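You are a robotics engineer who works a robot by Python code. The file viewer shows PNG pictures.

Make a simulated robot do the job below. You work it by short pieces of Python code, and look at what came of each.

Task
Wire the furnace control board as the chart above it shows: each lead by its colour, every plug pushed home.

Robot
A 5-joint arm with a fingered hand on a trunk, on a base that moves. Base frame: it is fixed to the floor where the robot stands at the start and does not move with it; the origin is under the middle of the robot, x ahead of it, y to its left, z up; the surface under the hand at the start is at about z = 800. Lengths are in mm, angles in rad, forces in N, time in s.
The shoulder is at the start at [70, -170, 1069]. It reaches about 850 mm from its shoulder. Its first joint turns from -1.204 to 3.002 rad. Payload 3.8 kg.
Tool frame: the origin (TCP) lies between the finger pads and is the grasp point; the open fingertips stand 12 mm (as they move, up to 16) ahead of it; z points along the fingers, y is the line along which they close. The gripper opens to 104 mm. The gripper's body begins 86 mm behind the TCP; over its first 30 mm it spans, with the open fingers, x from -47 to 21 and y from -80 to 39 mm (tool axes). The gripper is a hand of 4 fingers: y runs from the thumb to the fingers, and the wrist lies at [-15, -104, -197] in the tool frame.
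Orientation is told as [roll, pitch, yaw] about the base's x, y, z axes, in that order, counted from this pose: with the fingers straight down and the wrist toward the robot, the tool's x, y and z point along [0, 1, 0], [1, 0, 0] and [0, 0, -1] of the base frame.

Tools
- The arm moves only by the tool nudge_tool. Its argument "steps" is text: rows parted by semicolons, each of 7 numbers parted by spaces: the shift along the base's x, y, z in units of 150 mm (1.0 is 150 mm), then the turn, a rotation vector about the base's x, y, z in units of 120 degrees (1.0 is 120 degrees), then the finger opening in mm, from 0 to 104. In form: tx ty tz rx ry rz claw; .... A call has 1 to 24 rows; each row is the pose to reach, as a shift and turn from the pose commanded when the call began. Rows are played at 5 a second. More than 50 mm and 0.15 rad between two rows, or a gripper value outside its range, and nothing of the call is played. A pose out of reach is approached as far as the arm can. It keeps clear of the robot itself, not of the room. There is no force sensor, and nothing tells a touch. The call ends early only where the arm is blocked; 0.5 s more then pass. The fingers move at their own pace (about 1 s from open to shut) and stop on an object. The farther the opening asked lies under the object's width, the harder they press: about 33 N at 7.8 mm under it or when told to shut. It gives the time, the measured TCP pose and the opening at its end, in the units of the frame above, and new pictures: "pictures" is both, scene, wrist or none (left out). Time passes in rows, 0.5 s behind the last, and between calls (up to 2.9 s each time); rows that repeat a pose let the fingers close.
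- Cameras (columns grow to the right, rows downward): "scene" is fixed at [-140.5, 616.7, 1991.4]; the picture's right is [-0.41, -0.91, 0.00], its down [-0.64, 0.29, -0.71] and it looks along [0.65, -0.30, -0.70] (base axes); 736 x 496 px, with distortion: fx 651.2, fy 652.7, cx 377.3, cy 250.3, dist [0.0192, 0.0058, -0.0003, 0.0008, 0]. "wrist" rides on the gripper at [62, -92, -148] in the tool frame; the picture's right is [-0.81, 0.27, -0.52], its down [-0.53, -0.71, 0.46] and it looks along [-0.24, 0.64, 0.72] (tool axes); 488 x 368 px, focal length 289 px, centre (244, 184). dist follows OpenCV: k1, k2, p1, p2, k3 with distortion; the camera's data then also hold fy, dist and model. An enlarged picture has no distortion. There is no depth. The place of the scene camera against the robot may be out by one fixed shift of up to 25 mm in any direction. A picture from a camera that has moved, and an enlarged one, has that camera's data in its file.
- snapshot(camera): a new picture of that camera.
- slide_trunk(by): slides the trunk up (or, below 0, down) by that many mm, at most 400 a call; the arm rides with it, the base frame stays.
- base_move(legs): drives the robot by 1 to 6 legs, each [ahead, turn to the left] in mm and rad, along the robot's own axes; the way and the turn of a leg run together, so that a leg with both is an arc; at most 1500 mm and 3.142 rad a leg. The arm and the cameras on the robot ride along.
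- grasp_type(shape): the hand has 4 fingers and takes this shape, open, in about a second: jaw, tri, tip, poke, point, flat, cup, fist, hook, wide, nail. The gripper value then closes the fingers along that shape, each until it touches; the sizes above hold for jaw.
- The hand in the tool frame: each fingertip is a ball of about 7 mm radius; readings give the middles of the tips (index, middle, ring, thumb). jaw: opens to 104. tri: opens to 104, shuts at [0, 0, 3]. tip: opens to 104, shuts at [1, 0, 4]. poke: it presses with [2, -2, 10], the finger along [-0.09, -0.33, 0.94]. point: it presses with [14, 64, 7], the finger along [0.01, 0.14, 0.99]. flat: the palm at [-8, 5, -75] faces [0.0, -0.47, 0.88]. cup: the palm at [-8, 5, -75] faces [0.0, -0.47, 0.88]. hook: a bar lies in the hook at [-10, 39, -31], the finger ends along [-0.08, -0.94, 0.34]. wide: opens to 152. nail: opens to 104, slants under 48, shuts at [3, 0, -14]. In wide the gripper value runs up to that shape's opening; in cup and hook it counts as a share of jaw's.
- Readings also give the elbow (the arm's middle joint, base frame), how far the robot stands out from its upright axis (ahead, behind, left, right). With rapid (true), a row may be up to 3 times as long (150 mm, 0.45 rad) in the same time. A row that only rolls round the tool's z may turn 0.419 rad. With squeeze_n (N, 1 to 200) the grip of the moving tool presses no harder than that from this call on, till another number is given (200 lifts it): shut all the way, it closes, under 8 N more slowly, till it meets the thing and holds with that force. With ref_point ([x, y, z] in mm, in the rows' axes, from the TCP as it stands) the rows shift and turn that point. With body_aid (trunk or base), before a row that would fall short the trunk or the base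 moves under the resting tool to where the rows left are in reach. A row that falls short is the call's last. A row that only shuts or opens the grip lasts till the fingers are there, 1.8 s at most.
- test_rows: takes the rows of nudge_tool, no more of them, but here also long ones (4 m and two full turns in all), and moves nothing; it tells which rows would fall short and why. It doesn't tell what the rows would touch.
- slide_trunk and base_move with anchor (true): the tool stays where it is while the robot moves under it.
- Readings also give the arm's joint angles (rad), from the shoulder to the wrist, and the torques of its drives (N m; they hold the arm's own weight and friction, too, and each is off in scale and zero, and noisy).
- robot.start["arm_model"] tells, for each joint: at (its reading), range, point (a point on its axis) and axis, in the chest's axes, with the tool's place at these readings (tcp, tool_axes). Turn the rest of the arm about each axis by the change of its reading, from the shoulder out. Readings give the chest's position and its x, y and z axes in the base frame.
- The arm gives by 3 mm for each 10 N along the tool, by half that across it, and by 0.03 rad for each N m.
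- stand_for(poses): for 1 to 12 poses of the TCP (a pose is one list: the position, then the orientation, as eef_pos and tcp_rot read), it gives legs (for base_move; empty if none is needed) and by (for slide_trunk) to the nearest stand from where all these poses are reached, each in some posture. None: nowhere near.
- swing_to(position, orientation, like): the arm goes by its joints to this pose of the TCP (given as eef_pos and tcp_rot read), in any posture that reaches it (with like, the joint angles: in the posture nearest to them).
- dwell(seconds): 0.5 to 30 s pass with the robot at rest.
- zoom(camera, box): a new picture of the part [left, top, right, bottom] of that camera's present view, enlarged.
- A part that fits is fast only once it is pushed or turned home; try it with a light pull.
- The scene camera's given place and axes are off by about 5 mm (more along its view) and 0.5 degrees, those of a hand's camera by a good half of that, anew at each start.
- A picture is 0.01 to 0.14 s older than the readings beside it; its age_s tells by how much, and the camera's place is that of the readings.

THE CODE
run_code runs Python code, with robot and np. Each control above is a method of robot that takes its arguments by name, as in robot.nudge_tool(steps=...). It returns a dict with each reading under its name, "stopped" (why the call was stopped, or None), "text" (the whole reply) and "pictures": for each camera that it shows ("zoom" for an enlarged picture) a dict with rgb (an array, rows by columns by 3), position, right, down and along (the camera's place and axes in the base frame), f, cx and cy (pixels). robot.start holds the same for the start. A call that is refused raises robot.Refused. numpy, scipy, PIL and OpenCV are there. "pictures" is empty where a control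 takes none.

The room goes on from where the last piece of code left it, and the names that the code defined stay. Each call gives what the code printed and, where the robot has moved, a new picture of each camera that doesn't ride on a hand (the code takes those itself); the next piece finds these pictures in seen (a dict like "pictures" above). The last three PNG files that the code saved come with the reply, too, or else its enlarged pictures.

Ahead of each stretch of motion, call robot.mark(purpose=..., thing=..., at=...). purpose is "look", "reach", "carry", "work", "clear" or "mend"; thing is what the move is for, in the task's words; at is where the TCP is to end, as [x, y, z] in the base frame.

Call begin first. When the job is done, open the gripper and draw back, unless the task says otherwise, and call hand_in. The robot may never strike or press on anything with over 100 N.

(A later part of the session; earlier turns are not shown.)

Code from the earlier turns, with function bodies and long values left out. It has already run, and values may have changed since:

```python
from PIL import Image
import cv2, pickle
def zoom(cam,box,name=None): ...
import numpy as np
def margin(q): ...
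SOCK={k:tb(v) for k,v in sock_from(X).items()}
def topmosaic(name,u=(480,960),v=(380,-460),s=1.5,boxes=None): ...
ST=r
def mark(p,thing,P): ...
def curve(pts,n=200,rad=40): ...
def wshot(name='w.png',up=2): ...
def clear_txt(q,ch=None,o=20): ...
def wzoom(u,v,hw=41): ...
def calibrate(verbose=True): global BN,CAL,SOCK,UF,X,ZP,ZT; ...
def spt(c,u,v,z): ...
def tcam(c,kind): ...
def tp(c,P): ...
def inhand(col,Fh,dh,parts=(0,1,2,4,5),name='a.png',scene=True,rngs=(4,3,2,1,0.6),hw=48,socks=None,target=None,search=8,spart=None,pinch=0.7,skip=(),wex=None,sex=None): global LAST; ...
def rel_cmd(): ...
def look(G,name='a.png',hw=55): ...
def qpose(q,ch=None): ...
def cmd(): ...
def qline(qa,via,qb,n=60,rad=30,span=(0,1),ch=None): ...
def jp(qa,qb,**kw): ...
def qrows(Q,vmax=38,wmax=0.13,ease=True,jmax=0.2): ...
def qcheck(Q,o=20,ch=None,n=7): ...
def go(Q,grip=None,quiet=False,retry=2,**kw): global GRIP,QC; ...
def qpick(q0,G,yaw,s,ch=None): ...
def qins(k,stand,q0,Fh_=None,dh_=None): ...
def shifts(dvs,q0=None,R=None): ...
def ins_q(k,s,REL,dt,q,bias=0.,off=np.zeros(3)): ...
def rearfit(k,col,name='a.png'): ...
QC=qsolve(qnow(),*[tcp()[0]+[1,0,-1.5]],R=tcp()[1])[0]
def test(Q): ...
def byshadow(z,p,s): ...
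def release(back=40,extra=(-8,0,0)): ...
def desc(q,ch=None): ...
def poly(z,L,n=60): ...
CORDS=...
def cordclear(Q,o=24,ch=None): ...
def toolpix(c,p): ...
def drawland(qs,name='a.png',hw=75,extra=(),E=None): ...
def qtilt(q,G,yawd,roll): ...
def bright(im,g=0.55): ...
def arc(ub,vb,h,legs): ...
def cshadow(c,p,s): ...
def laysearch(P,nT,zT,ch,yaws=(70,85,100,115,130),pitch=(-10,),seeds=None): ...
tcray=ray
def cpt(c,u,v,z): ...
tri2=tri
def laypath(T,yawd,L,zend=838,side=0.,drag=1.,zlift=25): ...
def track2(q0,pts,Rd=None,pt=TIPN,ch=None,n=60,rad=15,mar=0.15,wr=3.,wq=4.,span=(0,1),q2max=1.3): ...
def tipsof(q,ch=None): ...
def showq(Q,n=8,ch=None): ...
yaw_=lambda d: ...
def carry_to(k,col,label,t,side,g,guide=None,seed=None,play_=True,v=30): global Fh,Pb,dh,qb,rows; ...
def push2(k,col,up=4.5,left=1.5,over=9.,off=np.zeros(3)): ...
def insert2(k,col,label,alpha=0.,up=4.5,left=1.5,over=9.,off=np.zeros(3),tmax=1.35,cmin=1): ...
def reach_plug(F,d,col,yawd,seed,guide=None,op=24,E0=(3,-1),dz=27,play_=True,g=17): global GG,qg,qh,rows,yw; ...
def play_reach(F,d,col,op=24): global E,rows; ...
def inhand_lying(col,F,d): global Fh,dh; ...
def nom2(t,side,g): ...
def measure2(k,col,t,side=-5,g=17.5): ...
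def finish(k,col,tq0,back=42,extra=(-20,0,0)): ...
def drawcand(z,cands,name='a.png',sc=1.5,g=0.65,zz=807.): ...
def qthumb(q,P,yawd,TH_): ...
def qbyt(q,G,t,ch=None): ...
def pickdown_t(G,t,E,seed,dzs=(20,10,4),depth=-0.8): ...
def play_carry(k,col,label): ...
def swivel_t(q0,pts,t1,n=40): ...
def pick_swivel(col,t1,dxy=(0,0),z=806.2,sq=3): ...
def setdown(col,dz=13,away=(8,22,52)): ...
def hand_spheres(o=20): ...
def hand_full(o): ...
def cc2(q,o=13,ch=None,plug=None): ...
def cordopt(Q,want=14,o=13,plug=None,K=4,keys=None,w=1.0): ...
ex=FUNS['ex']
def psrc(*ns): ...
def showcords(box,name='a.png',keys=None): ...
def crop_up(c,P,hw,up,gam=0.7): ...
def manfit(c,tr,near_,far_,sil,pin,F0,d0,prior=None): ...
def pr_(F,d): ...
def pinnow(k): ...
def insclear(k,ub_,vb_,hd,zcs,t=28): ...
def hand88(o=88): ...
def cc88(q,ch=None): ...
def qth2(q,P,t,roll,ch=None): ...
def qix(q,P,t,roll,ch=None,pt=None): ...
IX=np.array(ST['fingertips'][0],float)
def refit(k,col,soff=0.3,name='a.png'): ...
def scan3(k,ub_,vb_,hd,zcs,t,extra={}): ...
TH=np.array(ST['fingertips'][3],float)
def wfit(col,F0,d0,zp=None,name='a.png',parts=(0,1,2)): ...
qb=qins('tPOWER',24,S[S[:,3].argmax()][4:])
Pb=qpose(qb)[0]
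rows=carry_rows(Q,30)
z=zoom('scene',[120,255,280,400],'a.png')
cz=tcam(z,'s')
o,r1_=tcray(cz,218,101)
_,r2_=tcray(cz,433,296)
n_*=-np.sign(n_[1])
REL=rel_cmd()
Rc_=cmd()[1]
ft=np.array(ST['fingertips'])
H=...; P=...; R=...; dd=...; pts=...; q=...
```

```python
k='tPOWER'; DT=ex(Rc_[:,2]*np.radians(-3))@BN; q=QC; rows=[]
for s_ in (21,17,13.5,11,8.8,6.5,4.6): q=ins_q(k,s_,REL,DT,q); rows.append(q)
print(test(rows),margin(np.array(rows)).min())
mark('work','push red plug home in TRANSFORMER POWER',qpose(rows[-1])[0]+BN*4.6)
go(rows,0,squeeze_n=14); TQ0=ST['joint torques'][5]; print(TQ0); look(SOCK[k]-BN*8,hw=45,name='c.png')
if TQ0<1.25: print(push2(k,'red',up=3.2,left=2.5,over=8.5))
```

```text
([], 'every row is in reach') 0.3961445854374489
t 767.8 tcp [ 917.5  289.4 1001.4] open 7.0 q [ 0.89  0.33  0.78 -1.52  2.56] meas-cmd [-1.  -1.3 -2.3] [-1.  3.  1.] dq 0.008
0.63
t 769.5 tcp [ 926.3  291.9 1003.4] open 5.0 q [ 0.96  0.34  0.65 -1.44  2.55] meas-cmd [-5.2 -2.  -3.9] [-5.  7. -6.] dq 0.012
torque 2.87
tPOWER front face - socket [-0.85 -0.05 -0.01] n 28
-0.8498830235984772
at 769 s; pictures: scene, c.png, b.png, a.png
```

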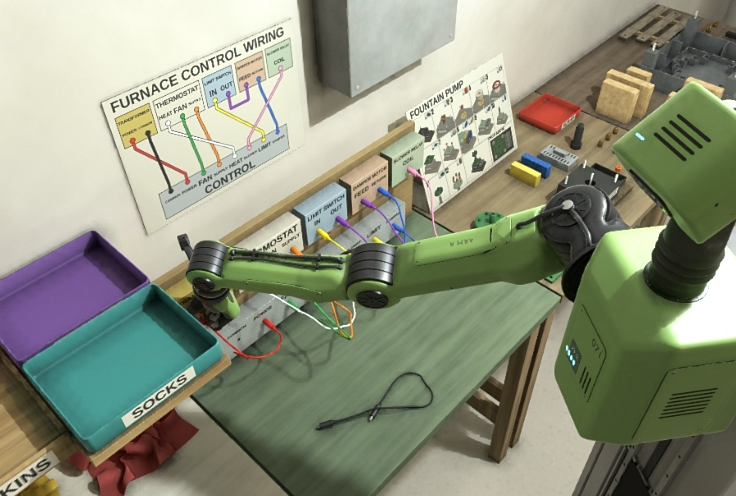

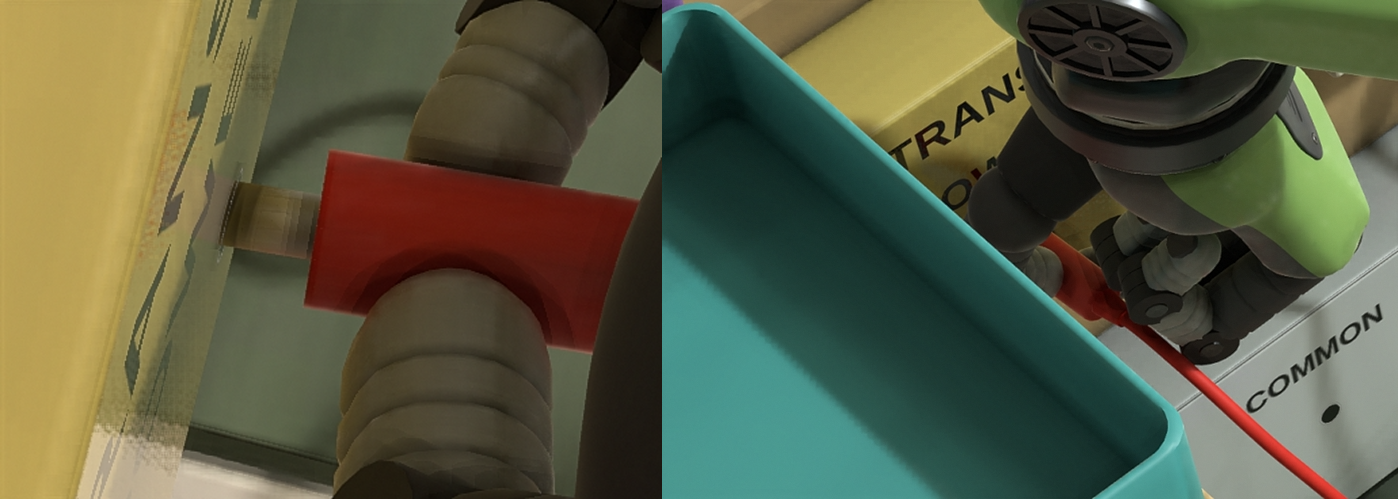

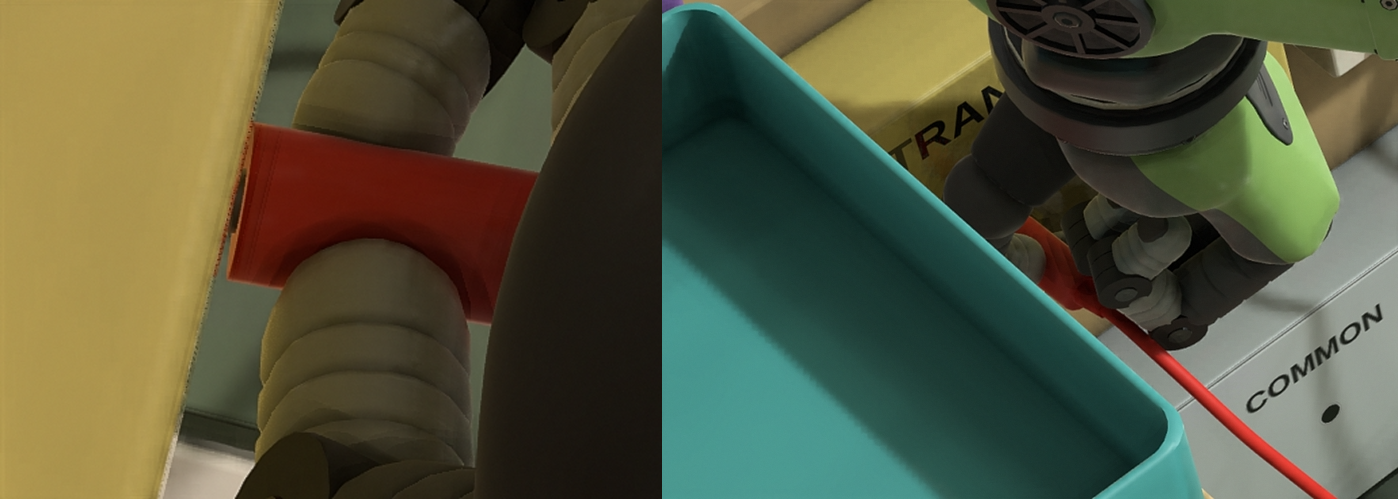

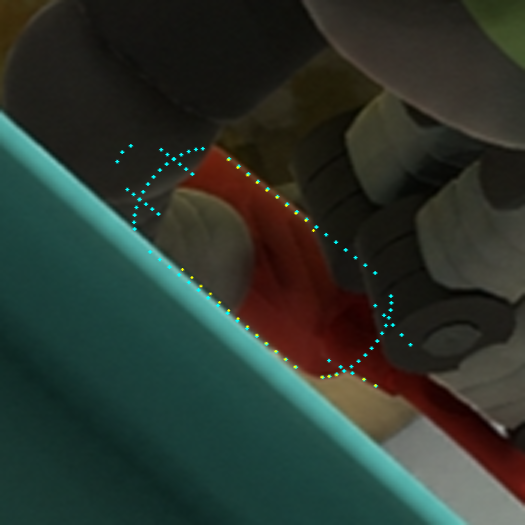

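```python
w=tcam(wshot(None),'w'); x,y=tp(w,SOCK[k]-(LAST['P']-np.array([898.3,288.2,1001.9]))-BN*2); 
zz_=robot.zoom(camera='wrist',box=[int(x-24),int(y-18),int(x+24),int(y+18)])['pictures']['zoom']; Image.fromarray(cv2.resize(bright(zz_['rgb'],0.6),None,fx=2.2,fy=2.2,interpolation=cv2.INTER_CUBIC)).save('a.png')
v_=SOCK[k]-w['o']; print('angle',np.degrees(np.arcsin(v_@BN/np.linalg.norm(v_))).round(1),np.linalg.norm(v_),zz_['f']*2.2/np.linalg.norm(v_))
wshot('b.png',2);
```

```text
angle 0.1 173.68880439479975 37.19974941685676
at 769 s; pictures: a.png, b.png
```

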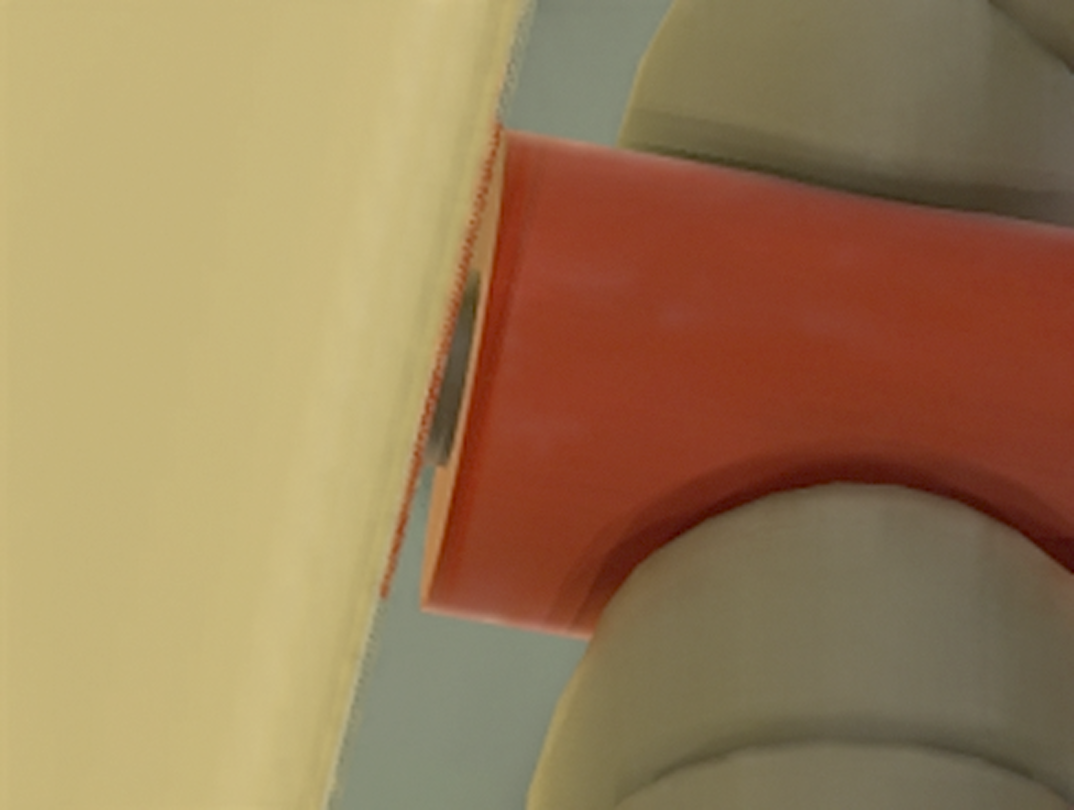

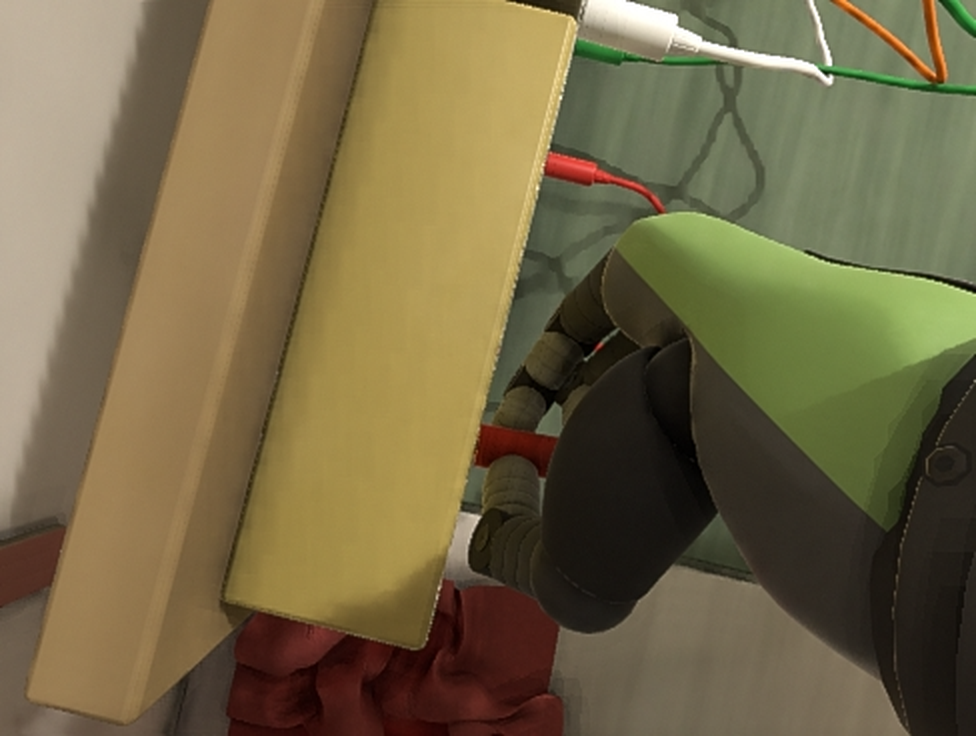

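```python
rows=shifts([[0,1.2,0.7],[0.3,2.4,1.4],[0.5,2.6,1.5]]); go(rows,0,squeeze_n=33); print(ST['joint torques'])
def gapview(k,name='a.png'):
    w=tcam(wshot(None),'w'); x,y=tp(w,SOCK[k]-BN*2-np.array([0.6,1.1,0.4])); zz_=robot.zoom(camera='wrist',box=[int(x-24),int(y-18),int(x+24),int(y+18)])['pictures']['zoom']; Image.fromarray(cv2.resize(bright(zz_['rgb'],0.6),None,fx=2.2,fy=2.2,interpolation=cv2.INTER_CUBIC)).save(name)
    v_=SOCK[k]-w['o']; print('angle',np.degrees(np.arcsin(v_@BN/np.linalg.norm(v_))).round(1),'px/mm',round(zz_['f']*2.2/np.linalg.norm(v_),1))
gapview(k); rearfit(k,'red',None);
```

```text
t 770.4 tcp [ 926.7  292.8 1002.3] open 5.0 q [ 0.96  0.34  0.64 -1.44  2.55] meas-cmd [-5.4 -3.7 -6.5] [-7.  7. -6.] dq 0.017
[22.53, 9.7, -1.41, 10.52, -0.18, 2.97, 0.1]
angle -0.1 px/mm 36.9
tPOWER front face - socket [ 0.61  0.24 -0.09] n 15
at 770 s; pictures: scene, a.png
```

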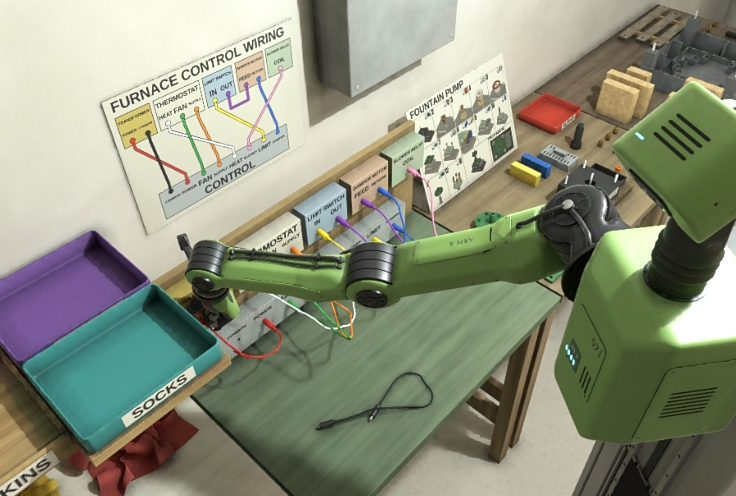

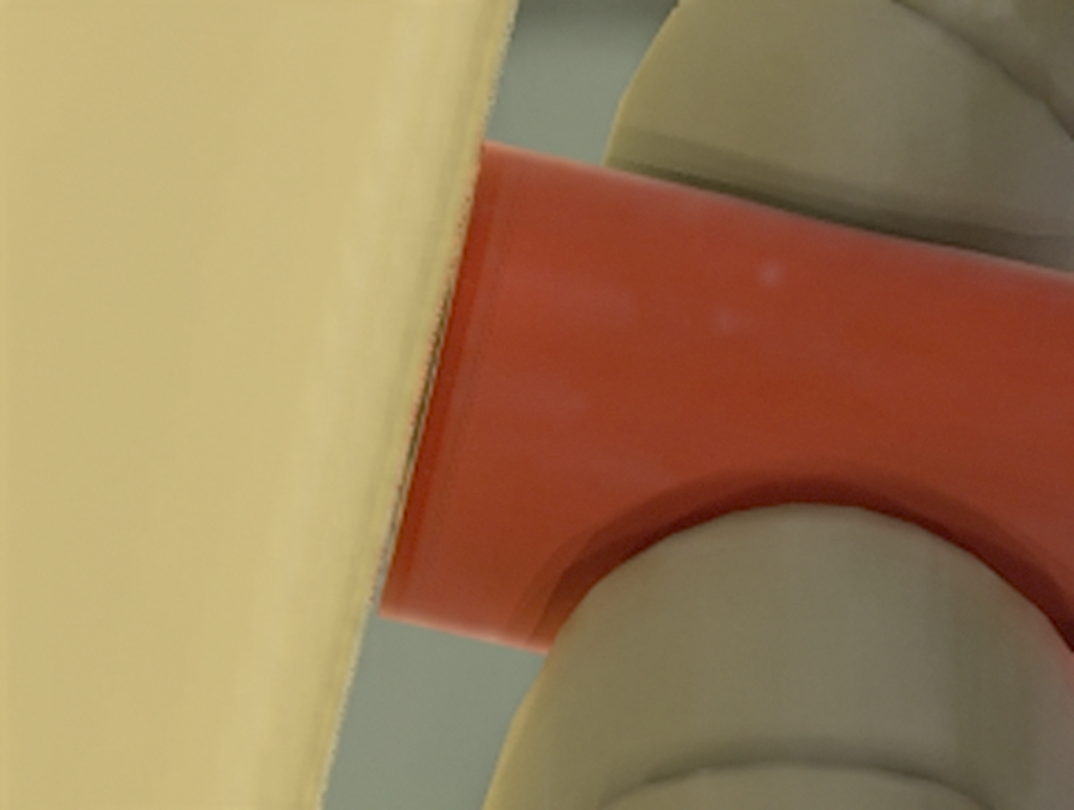

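```python
qr=release(34,(-18,0,0)); print(desc(qr),cordclear(qline(QC,[],qr,n=10),24)['white'],clear_txt(qr,o=24))
print(finish('tPOWER','red',TQ0,34,(-18,0,0)))
gapview('tPOWER','c.png')
topmosaic('a.png',u=(490,940),v=(350,-150),s=2.0);
```

```text
[ 900.  278. 1034.] xaz -19 t 17 ytilt -37 q [ 0.81  0.35  1.04 -1.7   2.58] (60, 8) {'dev': (29, 1), 'back': (71, 1), 'wall': (78, 12), 'shelf': (24, 11)}
t 771.7 tcp [ 923.1  291.  1002.4] open 5.8 q [ 0.91  0.33  0.74 -1.48  2.56] meas-cmd [ 1.  -1.3 -0.2] [ 4. -5. -5.] dq 0.005
tPOWER front face - socket [ 1.06  0.34 -0.13] n 22
pull torque change -1.25
{'dev': (39, 1), 'shelf': (25, 11)} 0.28
t 773.8 tcp [ 890.7  272.6 1025.4] open 23.6 q [ 0.76  0.34  1.11 -1.72  2.59] meas-cmd [ 0.3 -1.3 -2.4] [-1. -2. -2.] dq 0.009
tPOWER front face - socket [ 0.75 -0.92  0.31] n 27
True
angle 12.0 px/mm 31.6
at 774 s; pictures: scene, b.png, c.png, a.png
```

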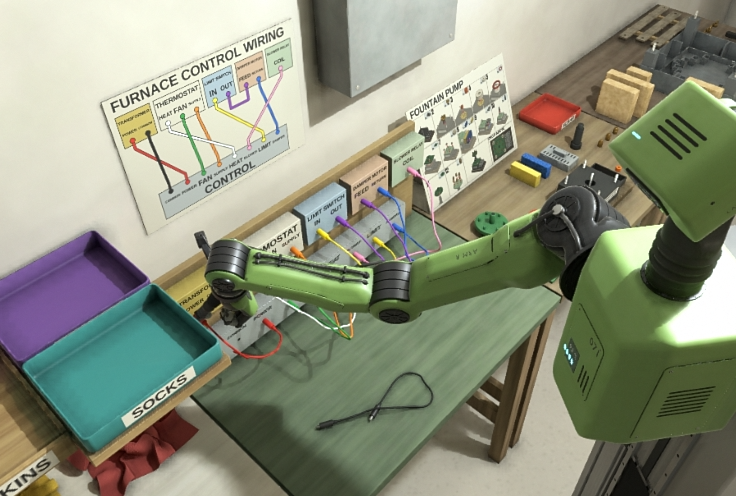

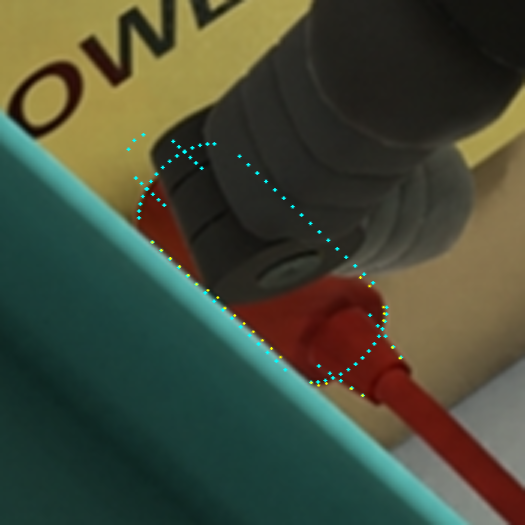

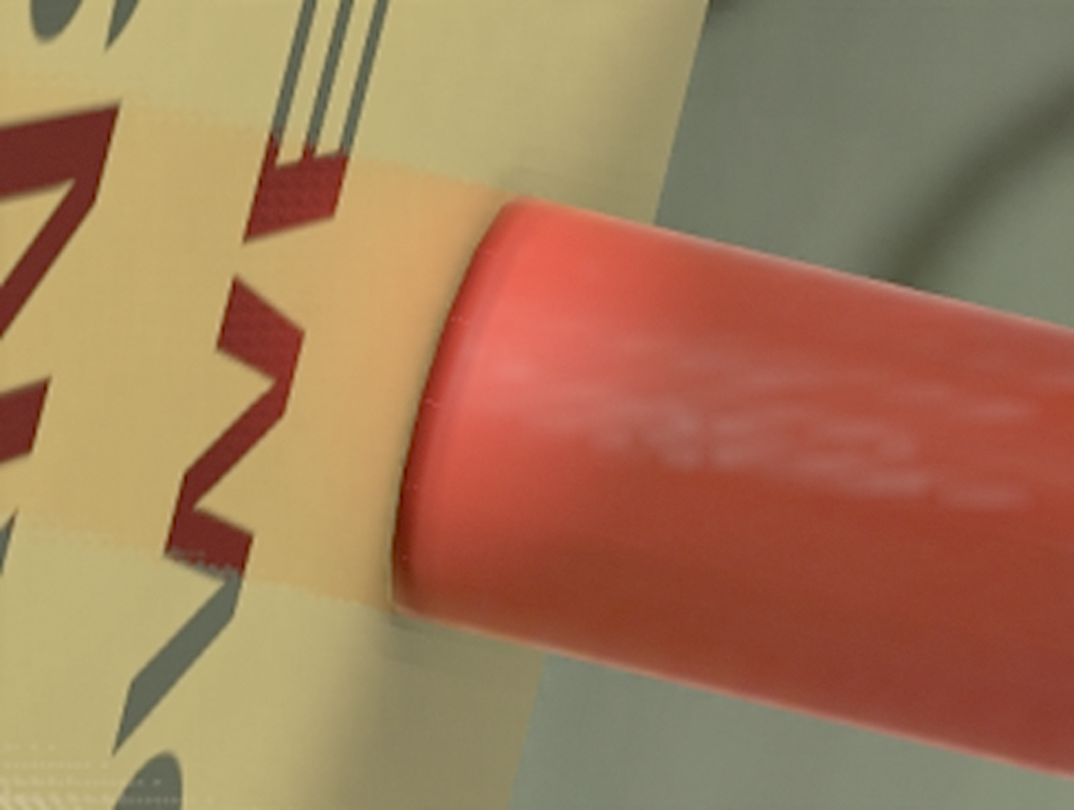

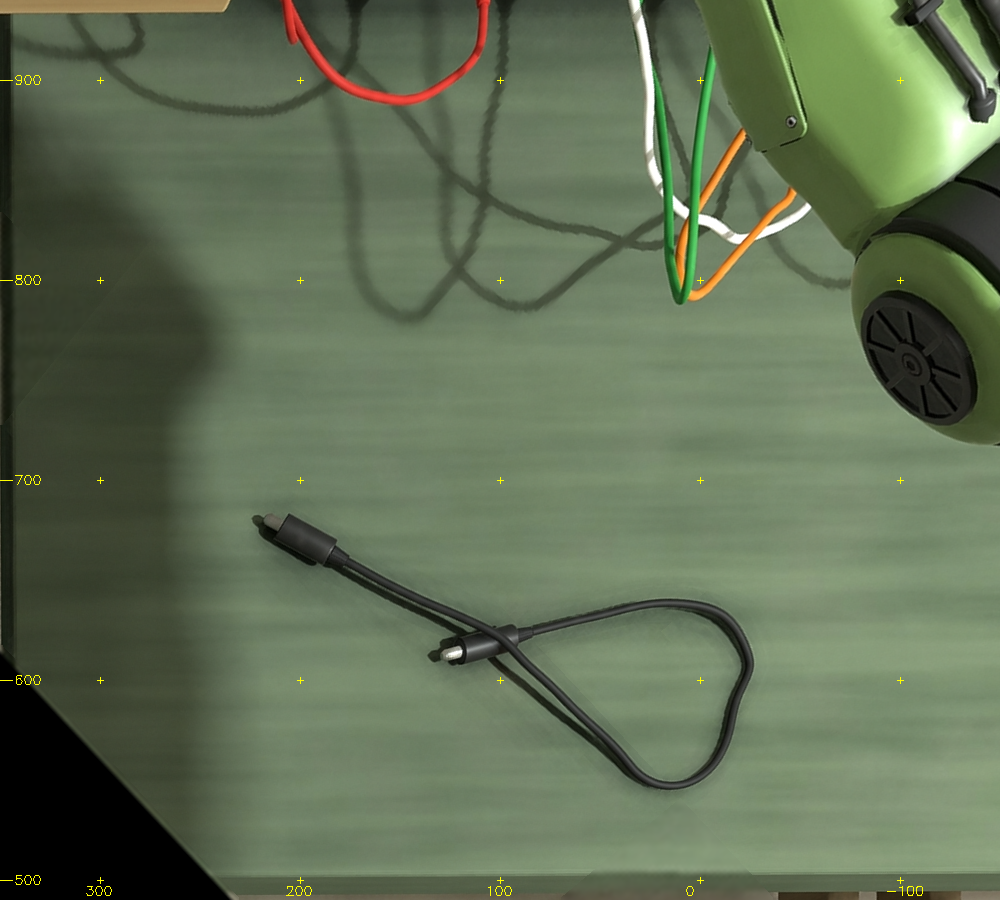

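```python
z=zoom('scene',[175,295,315,390],'a.png'); cz=tcam(z,'s'); w=tcam(wshot('b.png',2),'w'); zk=zoom('scene',[305,360,445,450],'c.png')
```

```text
at 774 s; pictures: a.png, b.png, c.png
```

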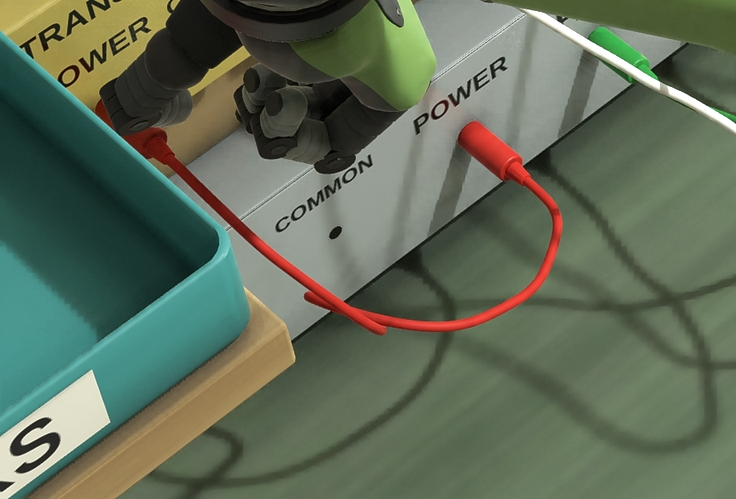

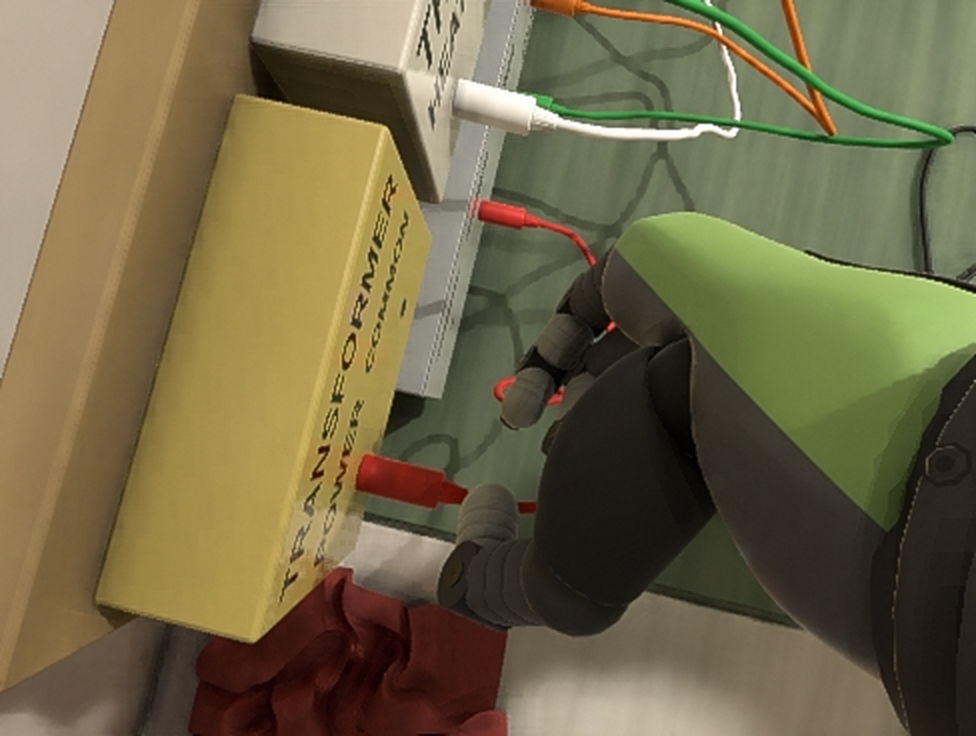

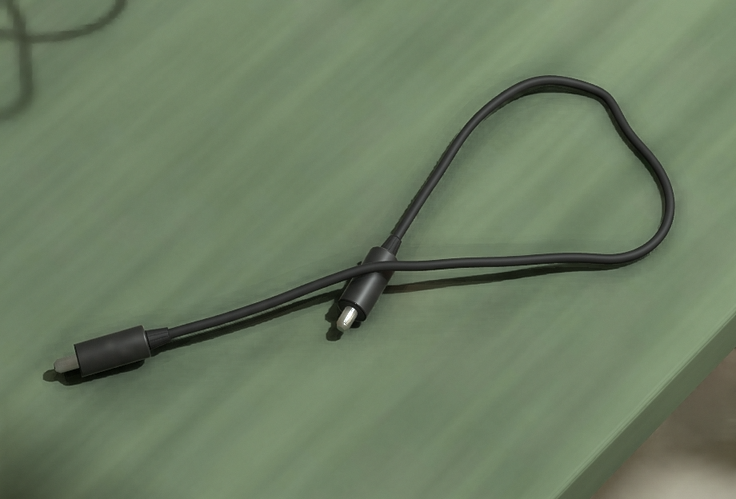

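```python
print('curl tip',tri2(cz,(306,297),w,(497/2,390/2),[890,240,900]))
print('bend',tri2(cz,(556,215),w,(572/2,235/2),[875,140,860]), tri2(cz,(545,270),w,(592/2,262/2),[865,160,860]))
print('upper',tri2(cz,(200,188),w,(530/2,508/2),[880,283,1010]))
for p,s in (((556,215),(448,298)),((510,305),(420,378)),((440,328),(340,452)),((380,320),(260,478)),((385,332),(240,445))): print(p,cshadow(cz,p,s))
for p in [(510,305),(440,328),(380,320),(340,305)]: print(p,[cpt(cz,*p,z_).round(0) for z_ in (850,870,890)])
for p in [(240,228),(300,277),(350,312),(385,332)]: print(p,[cpt(cz,*p,z_).round(0) for z_ in (930,960,990)])
wz=tcam(wzoom(280,185,60),'w'); Image.fromarray(cv2.resize(bright(wz['rgb'],0.7),None,fx=2,fy=2,interpolation=cv2.INTER_CUBIC)).save('a.png')
```

```text
curl tip (array([899., 241., 888.]), np.float64(2.0))
bend (array([876., 135., 861.]), np.float64(0.8)) (array([860., 151., 857.]), np.float64(4.3))
upper (array([ 876.,  282., 1014.]), np.float64(1.9))
(556, 215) (array([877., 135., 859.]), array([-18.8,  -6.6]))
(510, 305) (array([861., 175., 851.]), array([-14.3,  -4.9]))
(440, 328) (array([856., 212., 877.]), array([-5.5, -2. ]))
(380, 320) (array([864., 233., 896.]), array([-5.2, -2. ]))
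(385, 332) (array([869., 229., 879.]), array([-25. ,  -9.6]))
(510, 305) [array([862., 175., 850.]), array([849., 183., 870.]), array([835., 191., 890.])]
(440, 328) [array([874., 202., 850.]), array([861., 209., 870.]), array([847., 217., 890.])]
(380, 320) [array([895., 216., 850.]), array([881., 223., 870.]), array([868., 231., 890.])]
(340, 305) [array([913., 223., 850.]), array([899., 230., 870.]), array([885., 237., 890.])]
(240, 228) [array([915., 255., 930.]), array([893., 265., 960.]), array([870., 276., 990.])]
(300, 277) [array([879., 253., 930.]), array([857., 264., 960.]), array([836., 275., 990.])]
(350, 312) [array([852., 251., 930.]), array([831., 261., 960.]), array([810., 272., 990.])]
(385, 332) [array([834., 247., 930.]), array([814., 258., 960.]), array([793., 269., 990.])]
at 774 s; pictures: a.png
```

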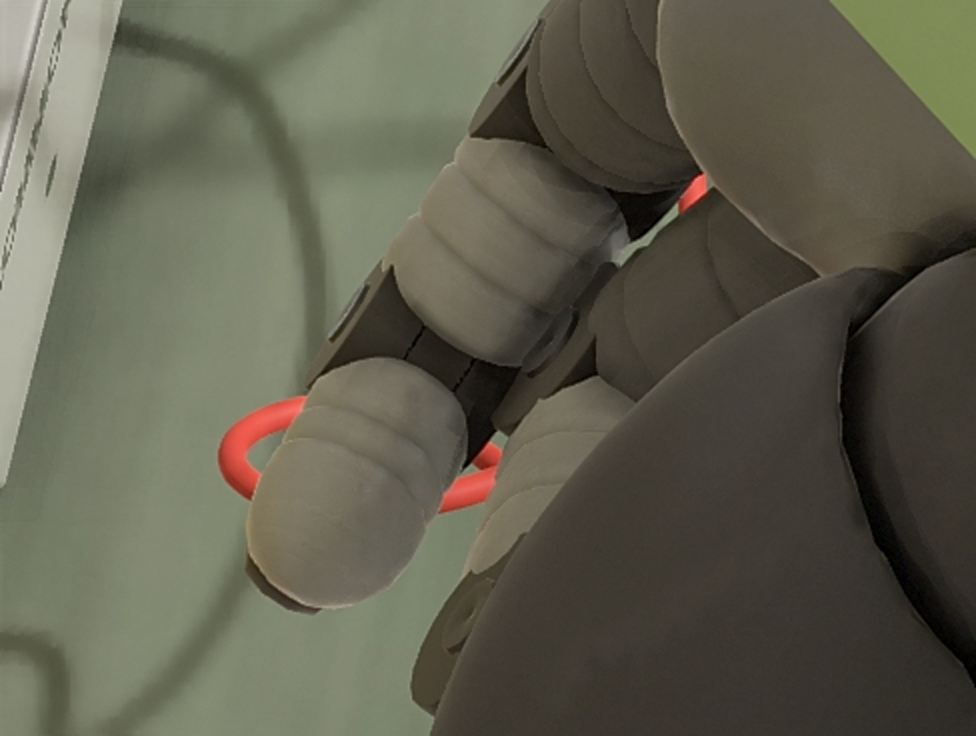

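```python
CORDS['red']=curve([SOCK['cPOWER'],SOCK['cPOWER']-BN*40,[876,135,861],[862,152,856],[860,176,853],[864,207,865],[881,224,872],[900,241,888],[880,249,899],[843,247,915],[829,256,947],[840,269,982],[876,282,1012],SOCK['tPOWER']-BN*40,SOCK['tPOWER']],110,8)
FK1=spt(zk,77,358,807.6); dK1=FK1-spt(zk,148,341,807.6); dK1/=np.linalg.norm(dK1)
FK2=spt(zk,351,309,807.6); dK2=FK2-spt(zk,385,256,807.6); dK2/=np.linalg.norm(dK2); print(FK1.round(1),yaw_(dK1),FK2.round(1),yaw_(dK2))
print(np.array([spt(zk,*p) for p in [(170,333,804),(270,303,808),(375,266,816),(500,261,809),(620,258,803),(665,228,803),(660,175,803),(605,98,803),(540,80,803),(470,125,803),(398,235,805)]]).round(0))
PV=np.array([555,30.]); sw=[np.r_[PV+203*np.array([np.cos(a),np.sin(a)]),808.6] for a in np.radians([49.6,52,56,61,66,71,75.5,78,79])]
print('start gap',np.cross(dK1,sw[0]-FK1)[2].round(1),'along',((sw[0]-FK1)@dK1).round(1))
q=np.array([-0.1,0.25,1.5,-0.6,0.8]); SW=[]
for P in [sw[0]+[0,0,26],sw[0]+[0,0,12],sw[0]+[0,0,3]]+sw: q=qix(q,P,22,5,pt=TH); SW.append(q)
print(desc(SW[0]),cc88(SW[3]),desc(SW[-1]),margin(np.array(SW)).min())
Q=jp(QC,SW[0],guide=[[800,235,1030],[745,200,940]],wg=2,o=24,cl=30); qcheck(Q,o=24); print(cordclear(Q[::2],24))
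rows=qrows(Q,38,0.14); print(len(rows),test(rows[:24]),[min(list(cc88(q)[0].values())+[60]) for q in rows])
```

```text
[677.6 209.3 807.6] 58.37826998950599 [614.5 120.5 807.6] 104.01632200878713
[[661. 175. 804.]
 [640. 141. 808.]
 [617. 104. 816.]
 [585.  65. 809.]
 [554.  28. 803.]
 [550.   5. 803.]
 [567. -13. 803.]
 [608. -26. 803.]
 [634. -14. 803.]
 [640.  23. 803.]
 [625.  82. 805.]]
start gap -20.6 along -16.3
[737. 191. 842.] xaz 100 t 22 ytilt 5 q [-0.11  0.39  1.59 -0.73  1.08] ({}, array([786., 206., 821.])) [642. 246. 816.] xaz 112 t 22 ytilt 5 q [-0.15  0.17  1.61 -0.65  0.77] 0.3413605819021498
margins [1.04 0.52 0.66 0.22 0.41] clear {'table': (46, 1), 'dev': (39, 1), 'shelf': (25, 11)} path [(890, 273, 1027), (846, 254, 1025), (805, 235, 1011), (774, 218, 980), (753, 204, 937), (742, 196, 891), (737, 190, 841)]
{'white': (53, 6), 'orange': (68, 79), 'green': (58, 73), 'yellow': (201, 57), 'blue': (353, 79), 'pink': (310, 75), 'purple': (234, 79), 'red': (25, 0)}
15 ([], 'every row is in reach') [42, 43, 48, 49, 50, 52, 53, 54, 56, 60, 60, 60, 60, 60, 60]
at 774 s; pictures: scene
```

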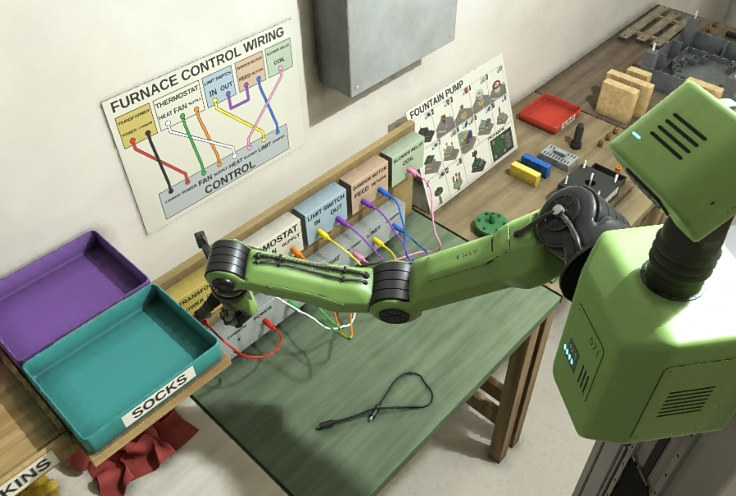

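```python
sw=[np.r_[PV+198*np.array([np.cos(a),np.sin(a)]),808.6] for a in np.radians([49.6,52,56,61,66,71,75.5,78.5,79.5])]
q=np.array([-0.1,0.25,1.5,-0.6,0.8]); SW=[]
for P in [sw[0]+[0,0,26],sw[0]+[0,0,12],sw[0]+[0,0,3]]+sw: q=qix(q,P,22,5,pt=TH); SW.append(q)
Q=np.vstack([jp(QC,SW[0],guide=[[800,235,1030],[745,200,940]],wg=2,o=24,cl=30),qline(SW[0],[],SW[3],n=8)]); rows=qrows(Q,38,0.14); print(len(rows),test(rows))
mark('reach','black plug',qpose(SW[3])[0]); ok=go(rows,[24]*3+[88]*(len(rows)-3))
if ok:
    mark('work','slide the black lead off its own short plug',qpose(SW[-1])[0]); go(SW[4:],88)
zk=zoom('scene',[305,360,465,480],'a.png'); wshot('b.png',2);
```

```text
16 ([], 'every row is in reach')
t 777.4 tcp [729.6 190.6 815. ] open 89.3 q [-0.1   0.35  1.49 -0.63  1.04] meas-cmd [-4.1  2.4 -0.9] [-0.  3.  5.] dq 0.011
t 779.5 tcp [637.3 243.3 815.9] open 87.4 q [-0.16  0.16  1.61 -0.65  0.77] meas-cmd [-1.8  1.8 -0. ] [5. 3. 1.] dq 0.006
at 780 s; pictures: scene, a.png, b.png
```

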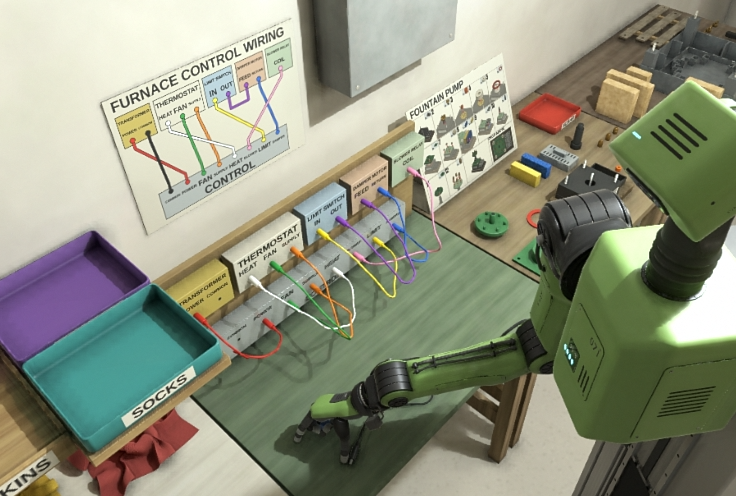

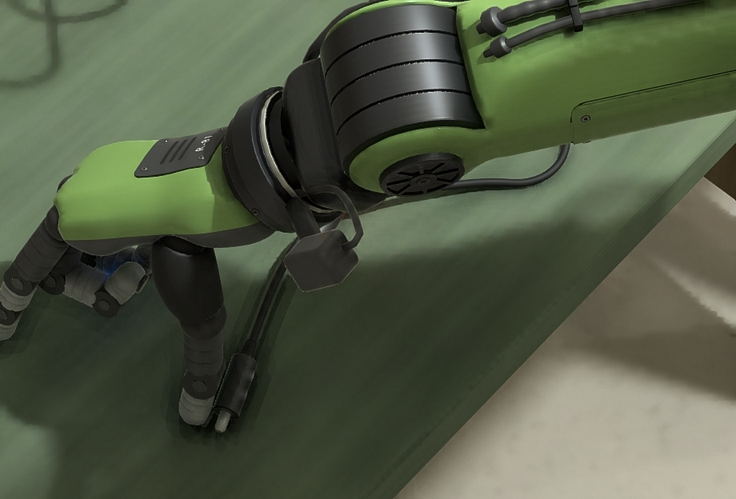

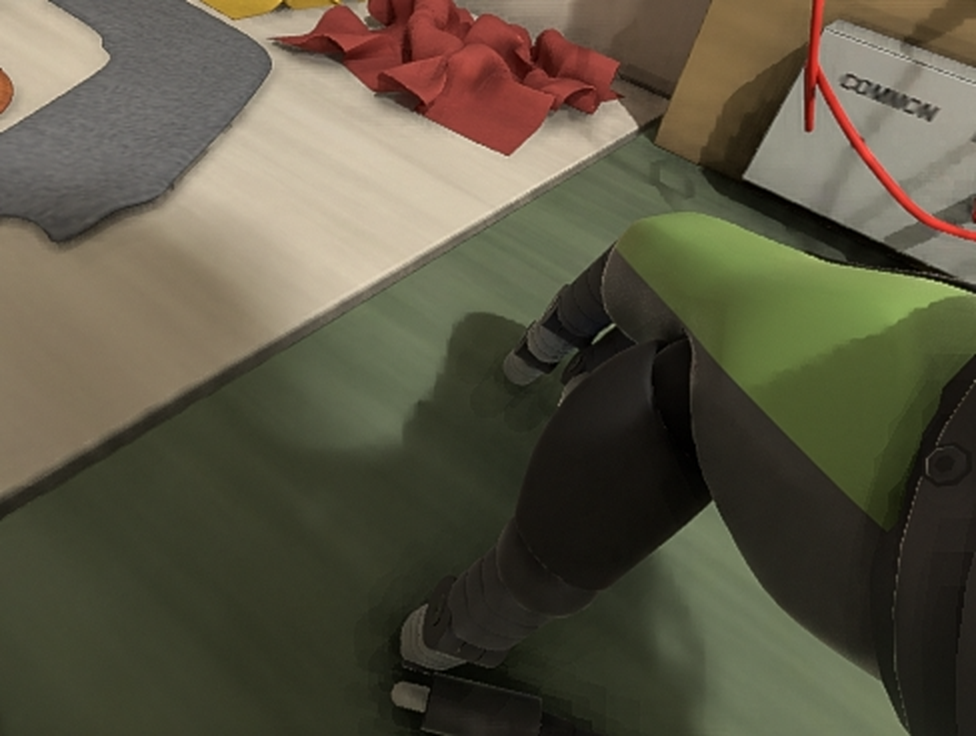

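```python
print(np.array([spt(zk,*p) for p in [(228,410,807),(245,358,807),(258,320,804),(278,268,804),(298,238,804),(365,208,804),(450,188,803),(540,180,803),(565,150,803),(312,48,803)]]).round(0))
zz=zoom('scene',[345,400,405,445],'a.png'); Image.fromarray(bright(zz['rgb'],0.55)).save('a.png')
im=np.ascontiguousarray(bright(zz['rgb'],0.55)); c_=tcam(zz,'s')
for P in (FK2,FK2+8.9*dK2,FK2-28*dK2): x,y=tp(c_,P); cv2.circle(im,(int(x),int(y)),3,(255,255,0),-1)
Image.fromarray(im).save('a.png')
```

```text
[[579. 215. 807.]
 [592. 191. 807.]
 [603. 171. 804.]
 [616. 144. 804.]
 [620. 125. 804.]
 [607.  90. 804.]
 [584.  52. 803.]
 [554.  17. 803.]
 [556.  -5. 803.]
 [694.  38. 803.]]
at 780 s; pictures: a.png
```

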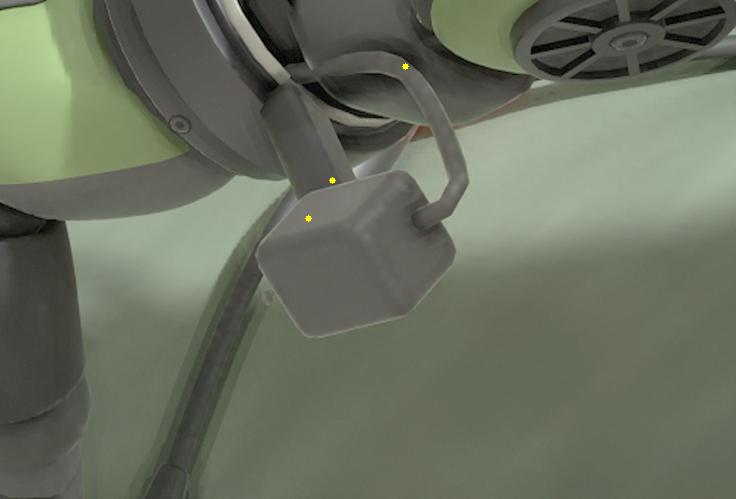

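```python
pts=[(596,222),(612,203),(628,178),(636,156),(630,147),(614,146),(597,143),(580,132),(566,117),(558,107)]
q=QC; rows=[]
for p in pts: q=qix(q,np.r_[p,808.4],22,5,pt=TH); rows.append(q)
print(test(rows),[cc88(q)[0] for q in rows],[(qpose(q)[0]+qpose(q)[1]@IX).round(0) for q in rows[-4:]])
H88=hand88(); print('lowest other part',[round(float(((qpose(q)[0]+H88[:,:3]@qpose(q)[1].T)[:,2]-H88[:,3])[[0,1,6,7]].min())) for q in rows[-4:]])
```

```text
([], 'every row is in reach') [{}, {}, {}, {'green': 53}, {'green': 50}, {}, {}, {}, {}, {}] [array([695., 173., 817.]), array([677., 164., 817.]), array([662., 152., 817.]), array([654., 143., 817.])]
lowest other part [813, 813, 813, 813]
at 780 s; pictures: scene
```

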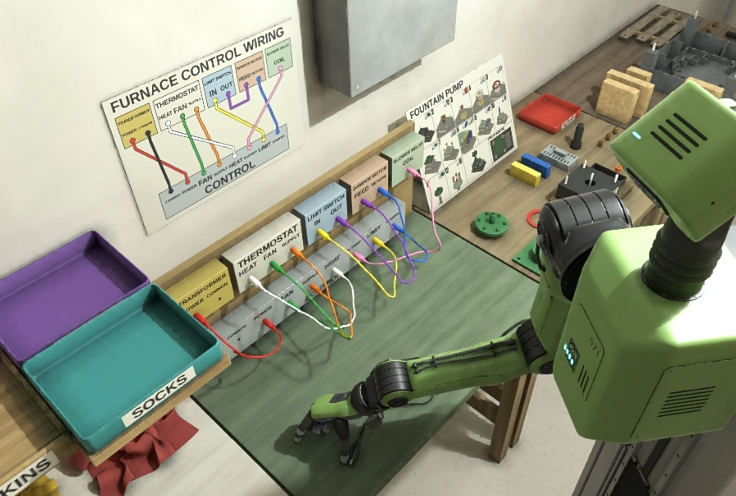

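```python
mark('work','slide the black lead off its own short plug',qpose(rows[-1])[0]); go(rows,88)
zk=zoom('scene',[325,360,465,470],'a.png'); wshot('b.png',2);
```

```text
t 782.5 tcp [604.2 125.1 815.5] open 89.2 q [-0.5   0.35  1.81 -0.52  0.98] meas-cmd [-1.8  1.3 -0.2] [ 2.  5. -5.] dq 0.008
at 783 s; pictures: scene, a.png, b.png
```

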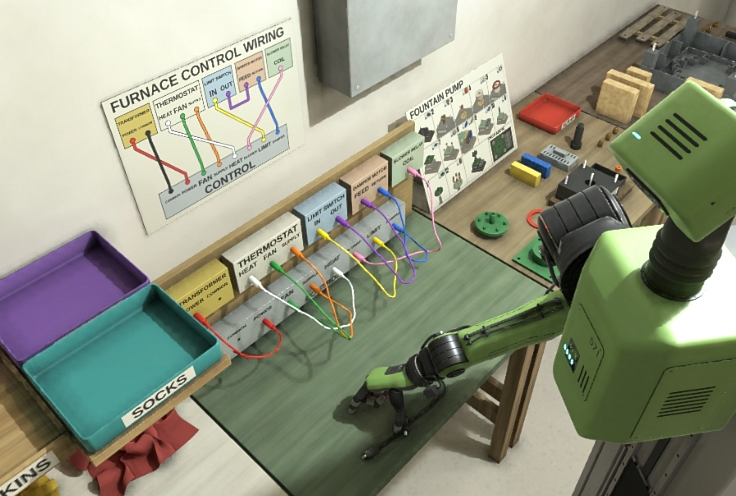

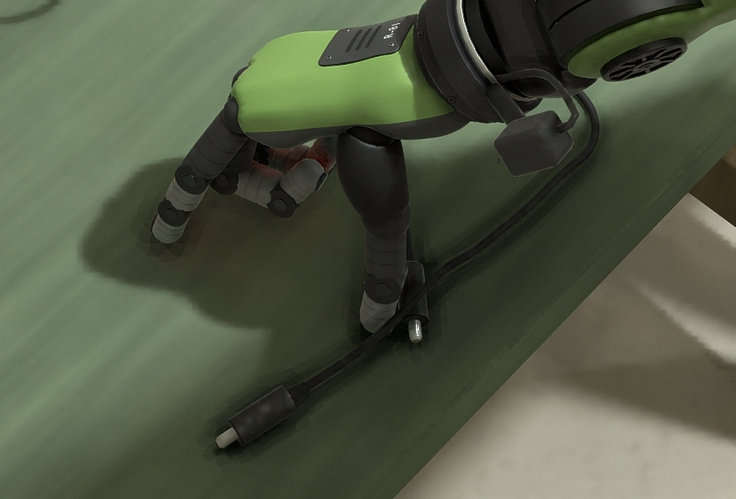

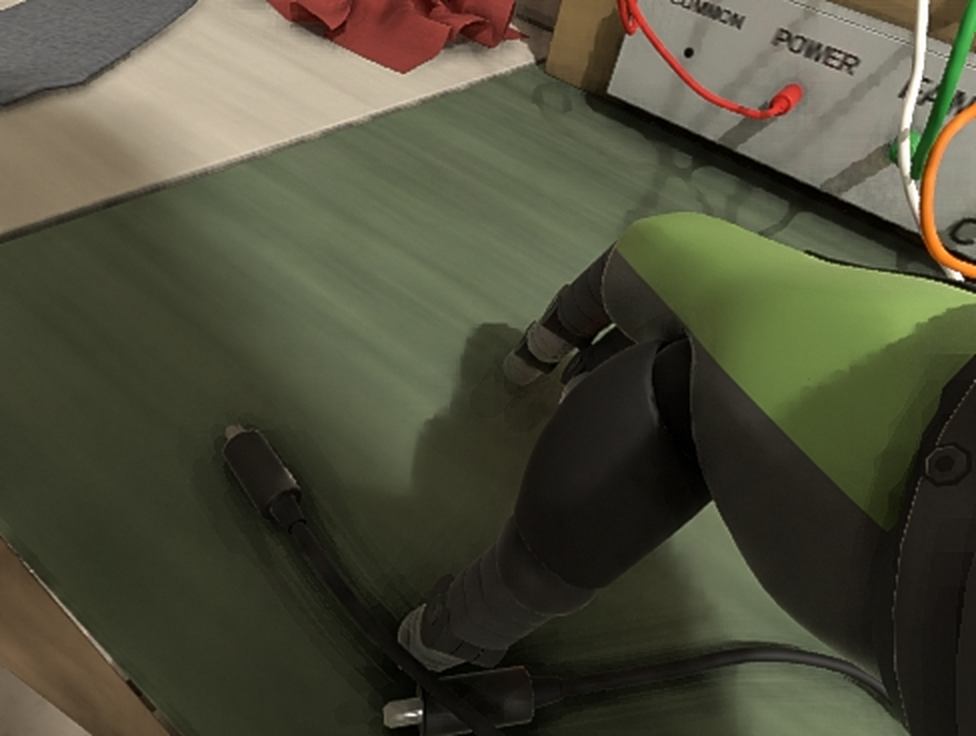

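```python
w=tcam(wshot(None),'w')
for nm,p,z_ in (('K2 pin',(385,713),807),('K2 F',(425,710),807),('K2 rear',(530,695),807),('neck',(565,688),806),('c',(610,683),804.5),('c',(660,675),803.5),('c',(710,662),803),('c',(750,655),803),('c',(830,665),803),('c',(885,700),803),('K1 F',(237,440),807),('K1 rear',(281,502),807)): print(nm,cpt(w,p[0]/2,p[1]/2,z_).round(1))
print(np.array([spt(zk,*p) for p in [(237,432,807),(292,397,807),(415,320,807),(410,265,807),(408,230,804),(360,350,808),(420,288,816),(480,245,808),(540,195,803),(585,150,803),(590,110,803)]]).round(0))
```

```text
K2 pin [536.  106.7 807. ]
K2 F [542.6  99.4 807. ]
K2 rear [562.4  80.2 807. ]
neck [570.2  73.5 806. ]
c [580.   63.9 804.5]
c [591.8  53.  803.5]
c [605.4  42.  803. ]
c [615.7  32.5 803. ]
c [630.   10.5 803. ]
c [631.2  -6.2 803. ]
K1 F [563.5 196.5 807. ]
K1 rear [557.9 169.3 807. ]
[[563. 190. 807.]
 [557. 162. 807.]
 [542.  97. 807.]
 [562.  78. 807.]
 [576.  63. 804.]
 [550. 125. 808.]
 [548.  88. 816.]
 [546.  49. 808.]
 [544.   7. 803.]
 [545. -26. 803.]
 [557. -45. 803.]]
at 783 s; pictures: none, as the robot has not moved
```

```python
GU=np.array([592,53,804.5]); yw=np.radians(131)
qg,t=qpick(QC,GU,yw,1); print(t,desc(qg),margin(qg))
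qh=shifts([[0,0,26]],qg)[0]; q1=shifts([[3,2,9]])[0]; q2=shifts([[4,-2,20]])[0]
rows=[q1,q2]+[q2+(qh-q2)*x for x in (0.2,0.42,0.65,0.86,1,1)]; print(test(rows),[qpose(q)[0].round(0) for q in rows])
mark('reach','black lead',qpose(qg)[0]); go(rows,[88,88]+[20]*6)
drawland([qg],extra=[np.array(p) for p in ([580,63.9,804.5],[591.8,53,803.5],[605.4,42,803])]);
```

```text
-2.7651215721564277 [594.  51. 790.] xaz 131 t -3 ytilt 0 q [-0.56  0.41  1.85 -0.68  0.51] 0.5800588859220186
([], 'every row is in reach') [array([609., 126., 825.]), array([610., 122., 836.]), array([607., 108., 830.]), array([603.,  93., 825.]), array([599.,  76., 821.]), array([596.,  61., 818.]), array([594.,  51., 816.]), array([594.,  51., 816.])]
t 785.1 tcp [593.3  50.  814.1] open 22.4 q [-0.59  0.44  1.94 -0.75  0.55] meas-cmd [-1.1 -1.1 -2.2] [ 1.  3. -1.] dq 0.009
at 785 s; pictures: scene, a.png
```

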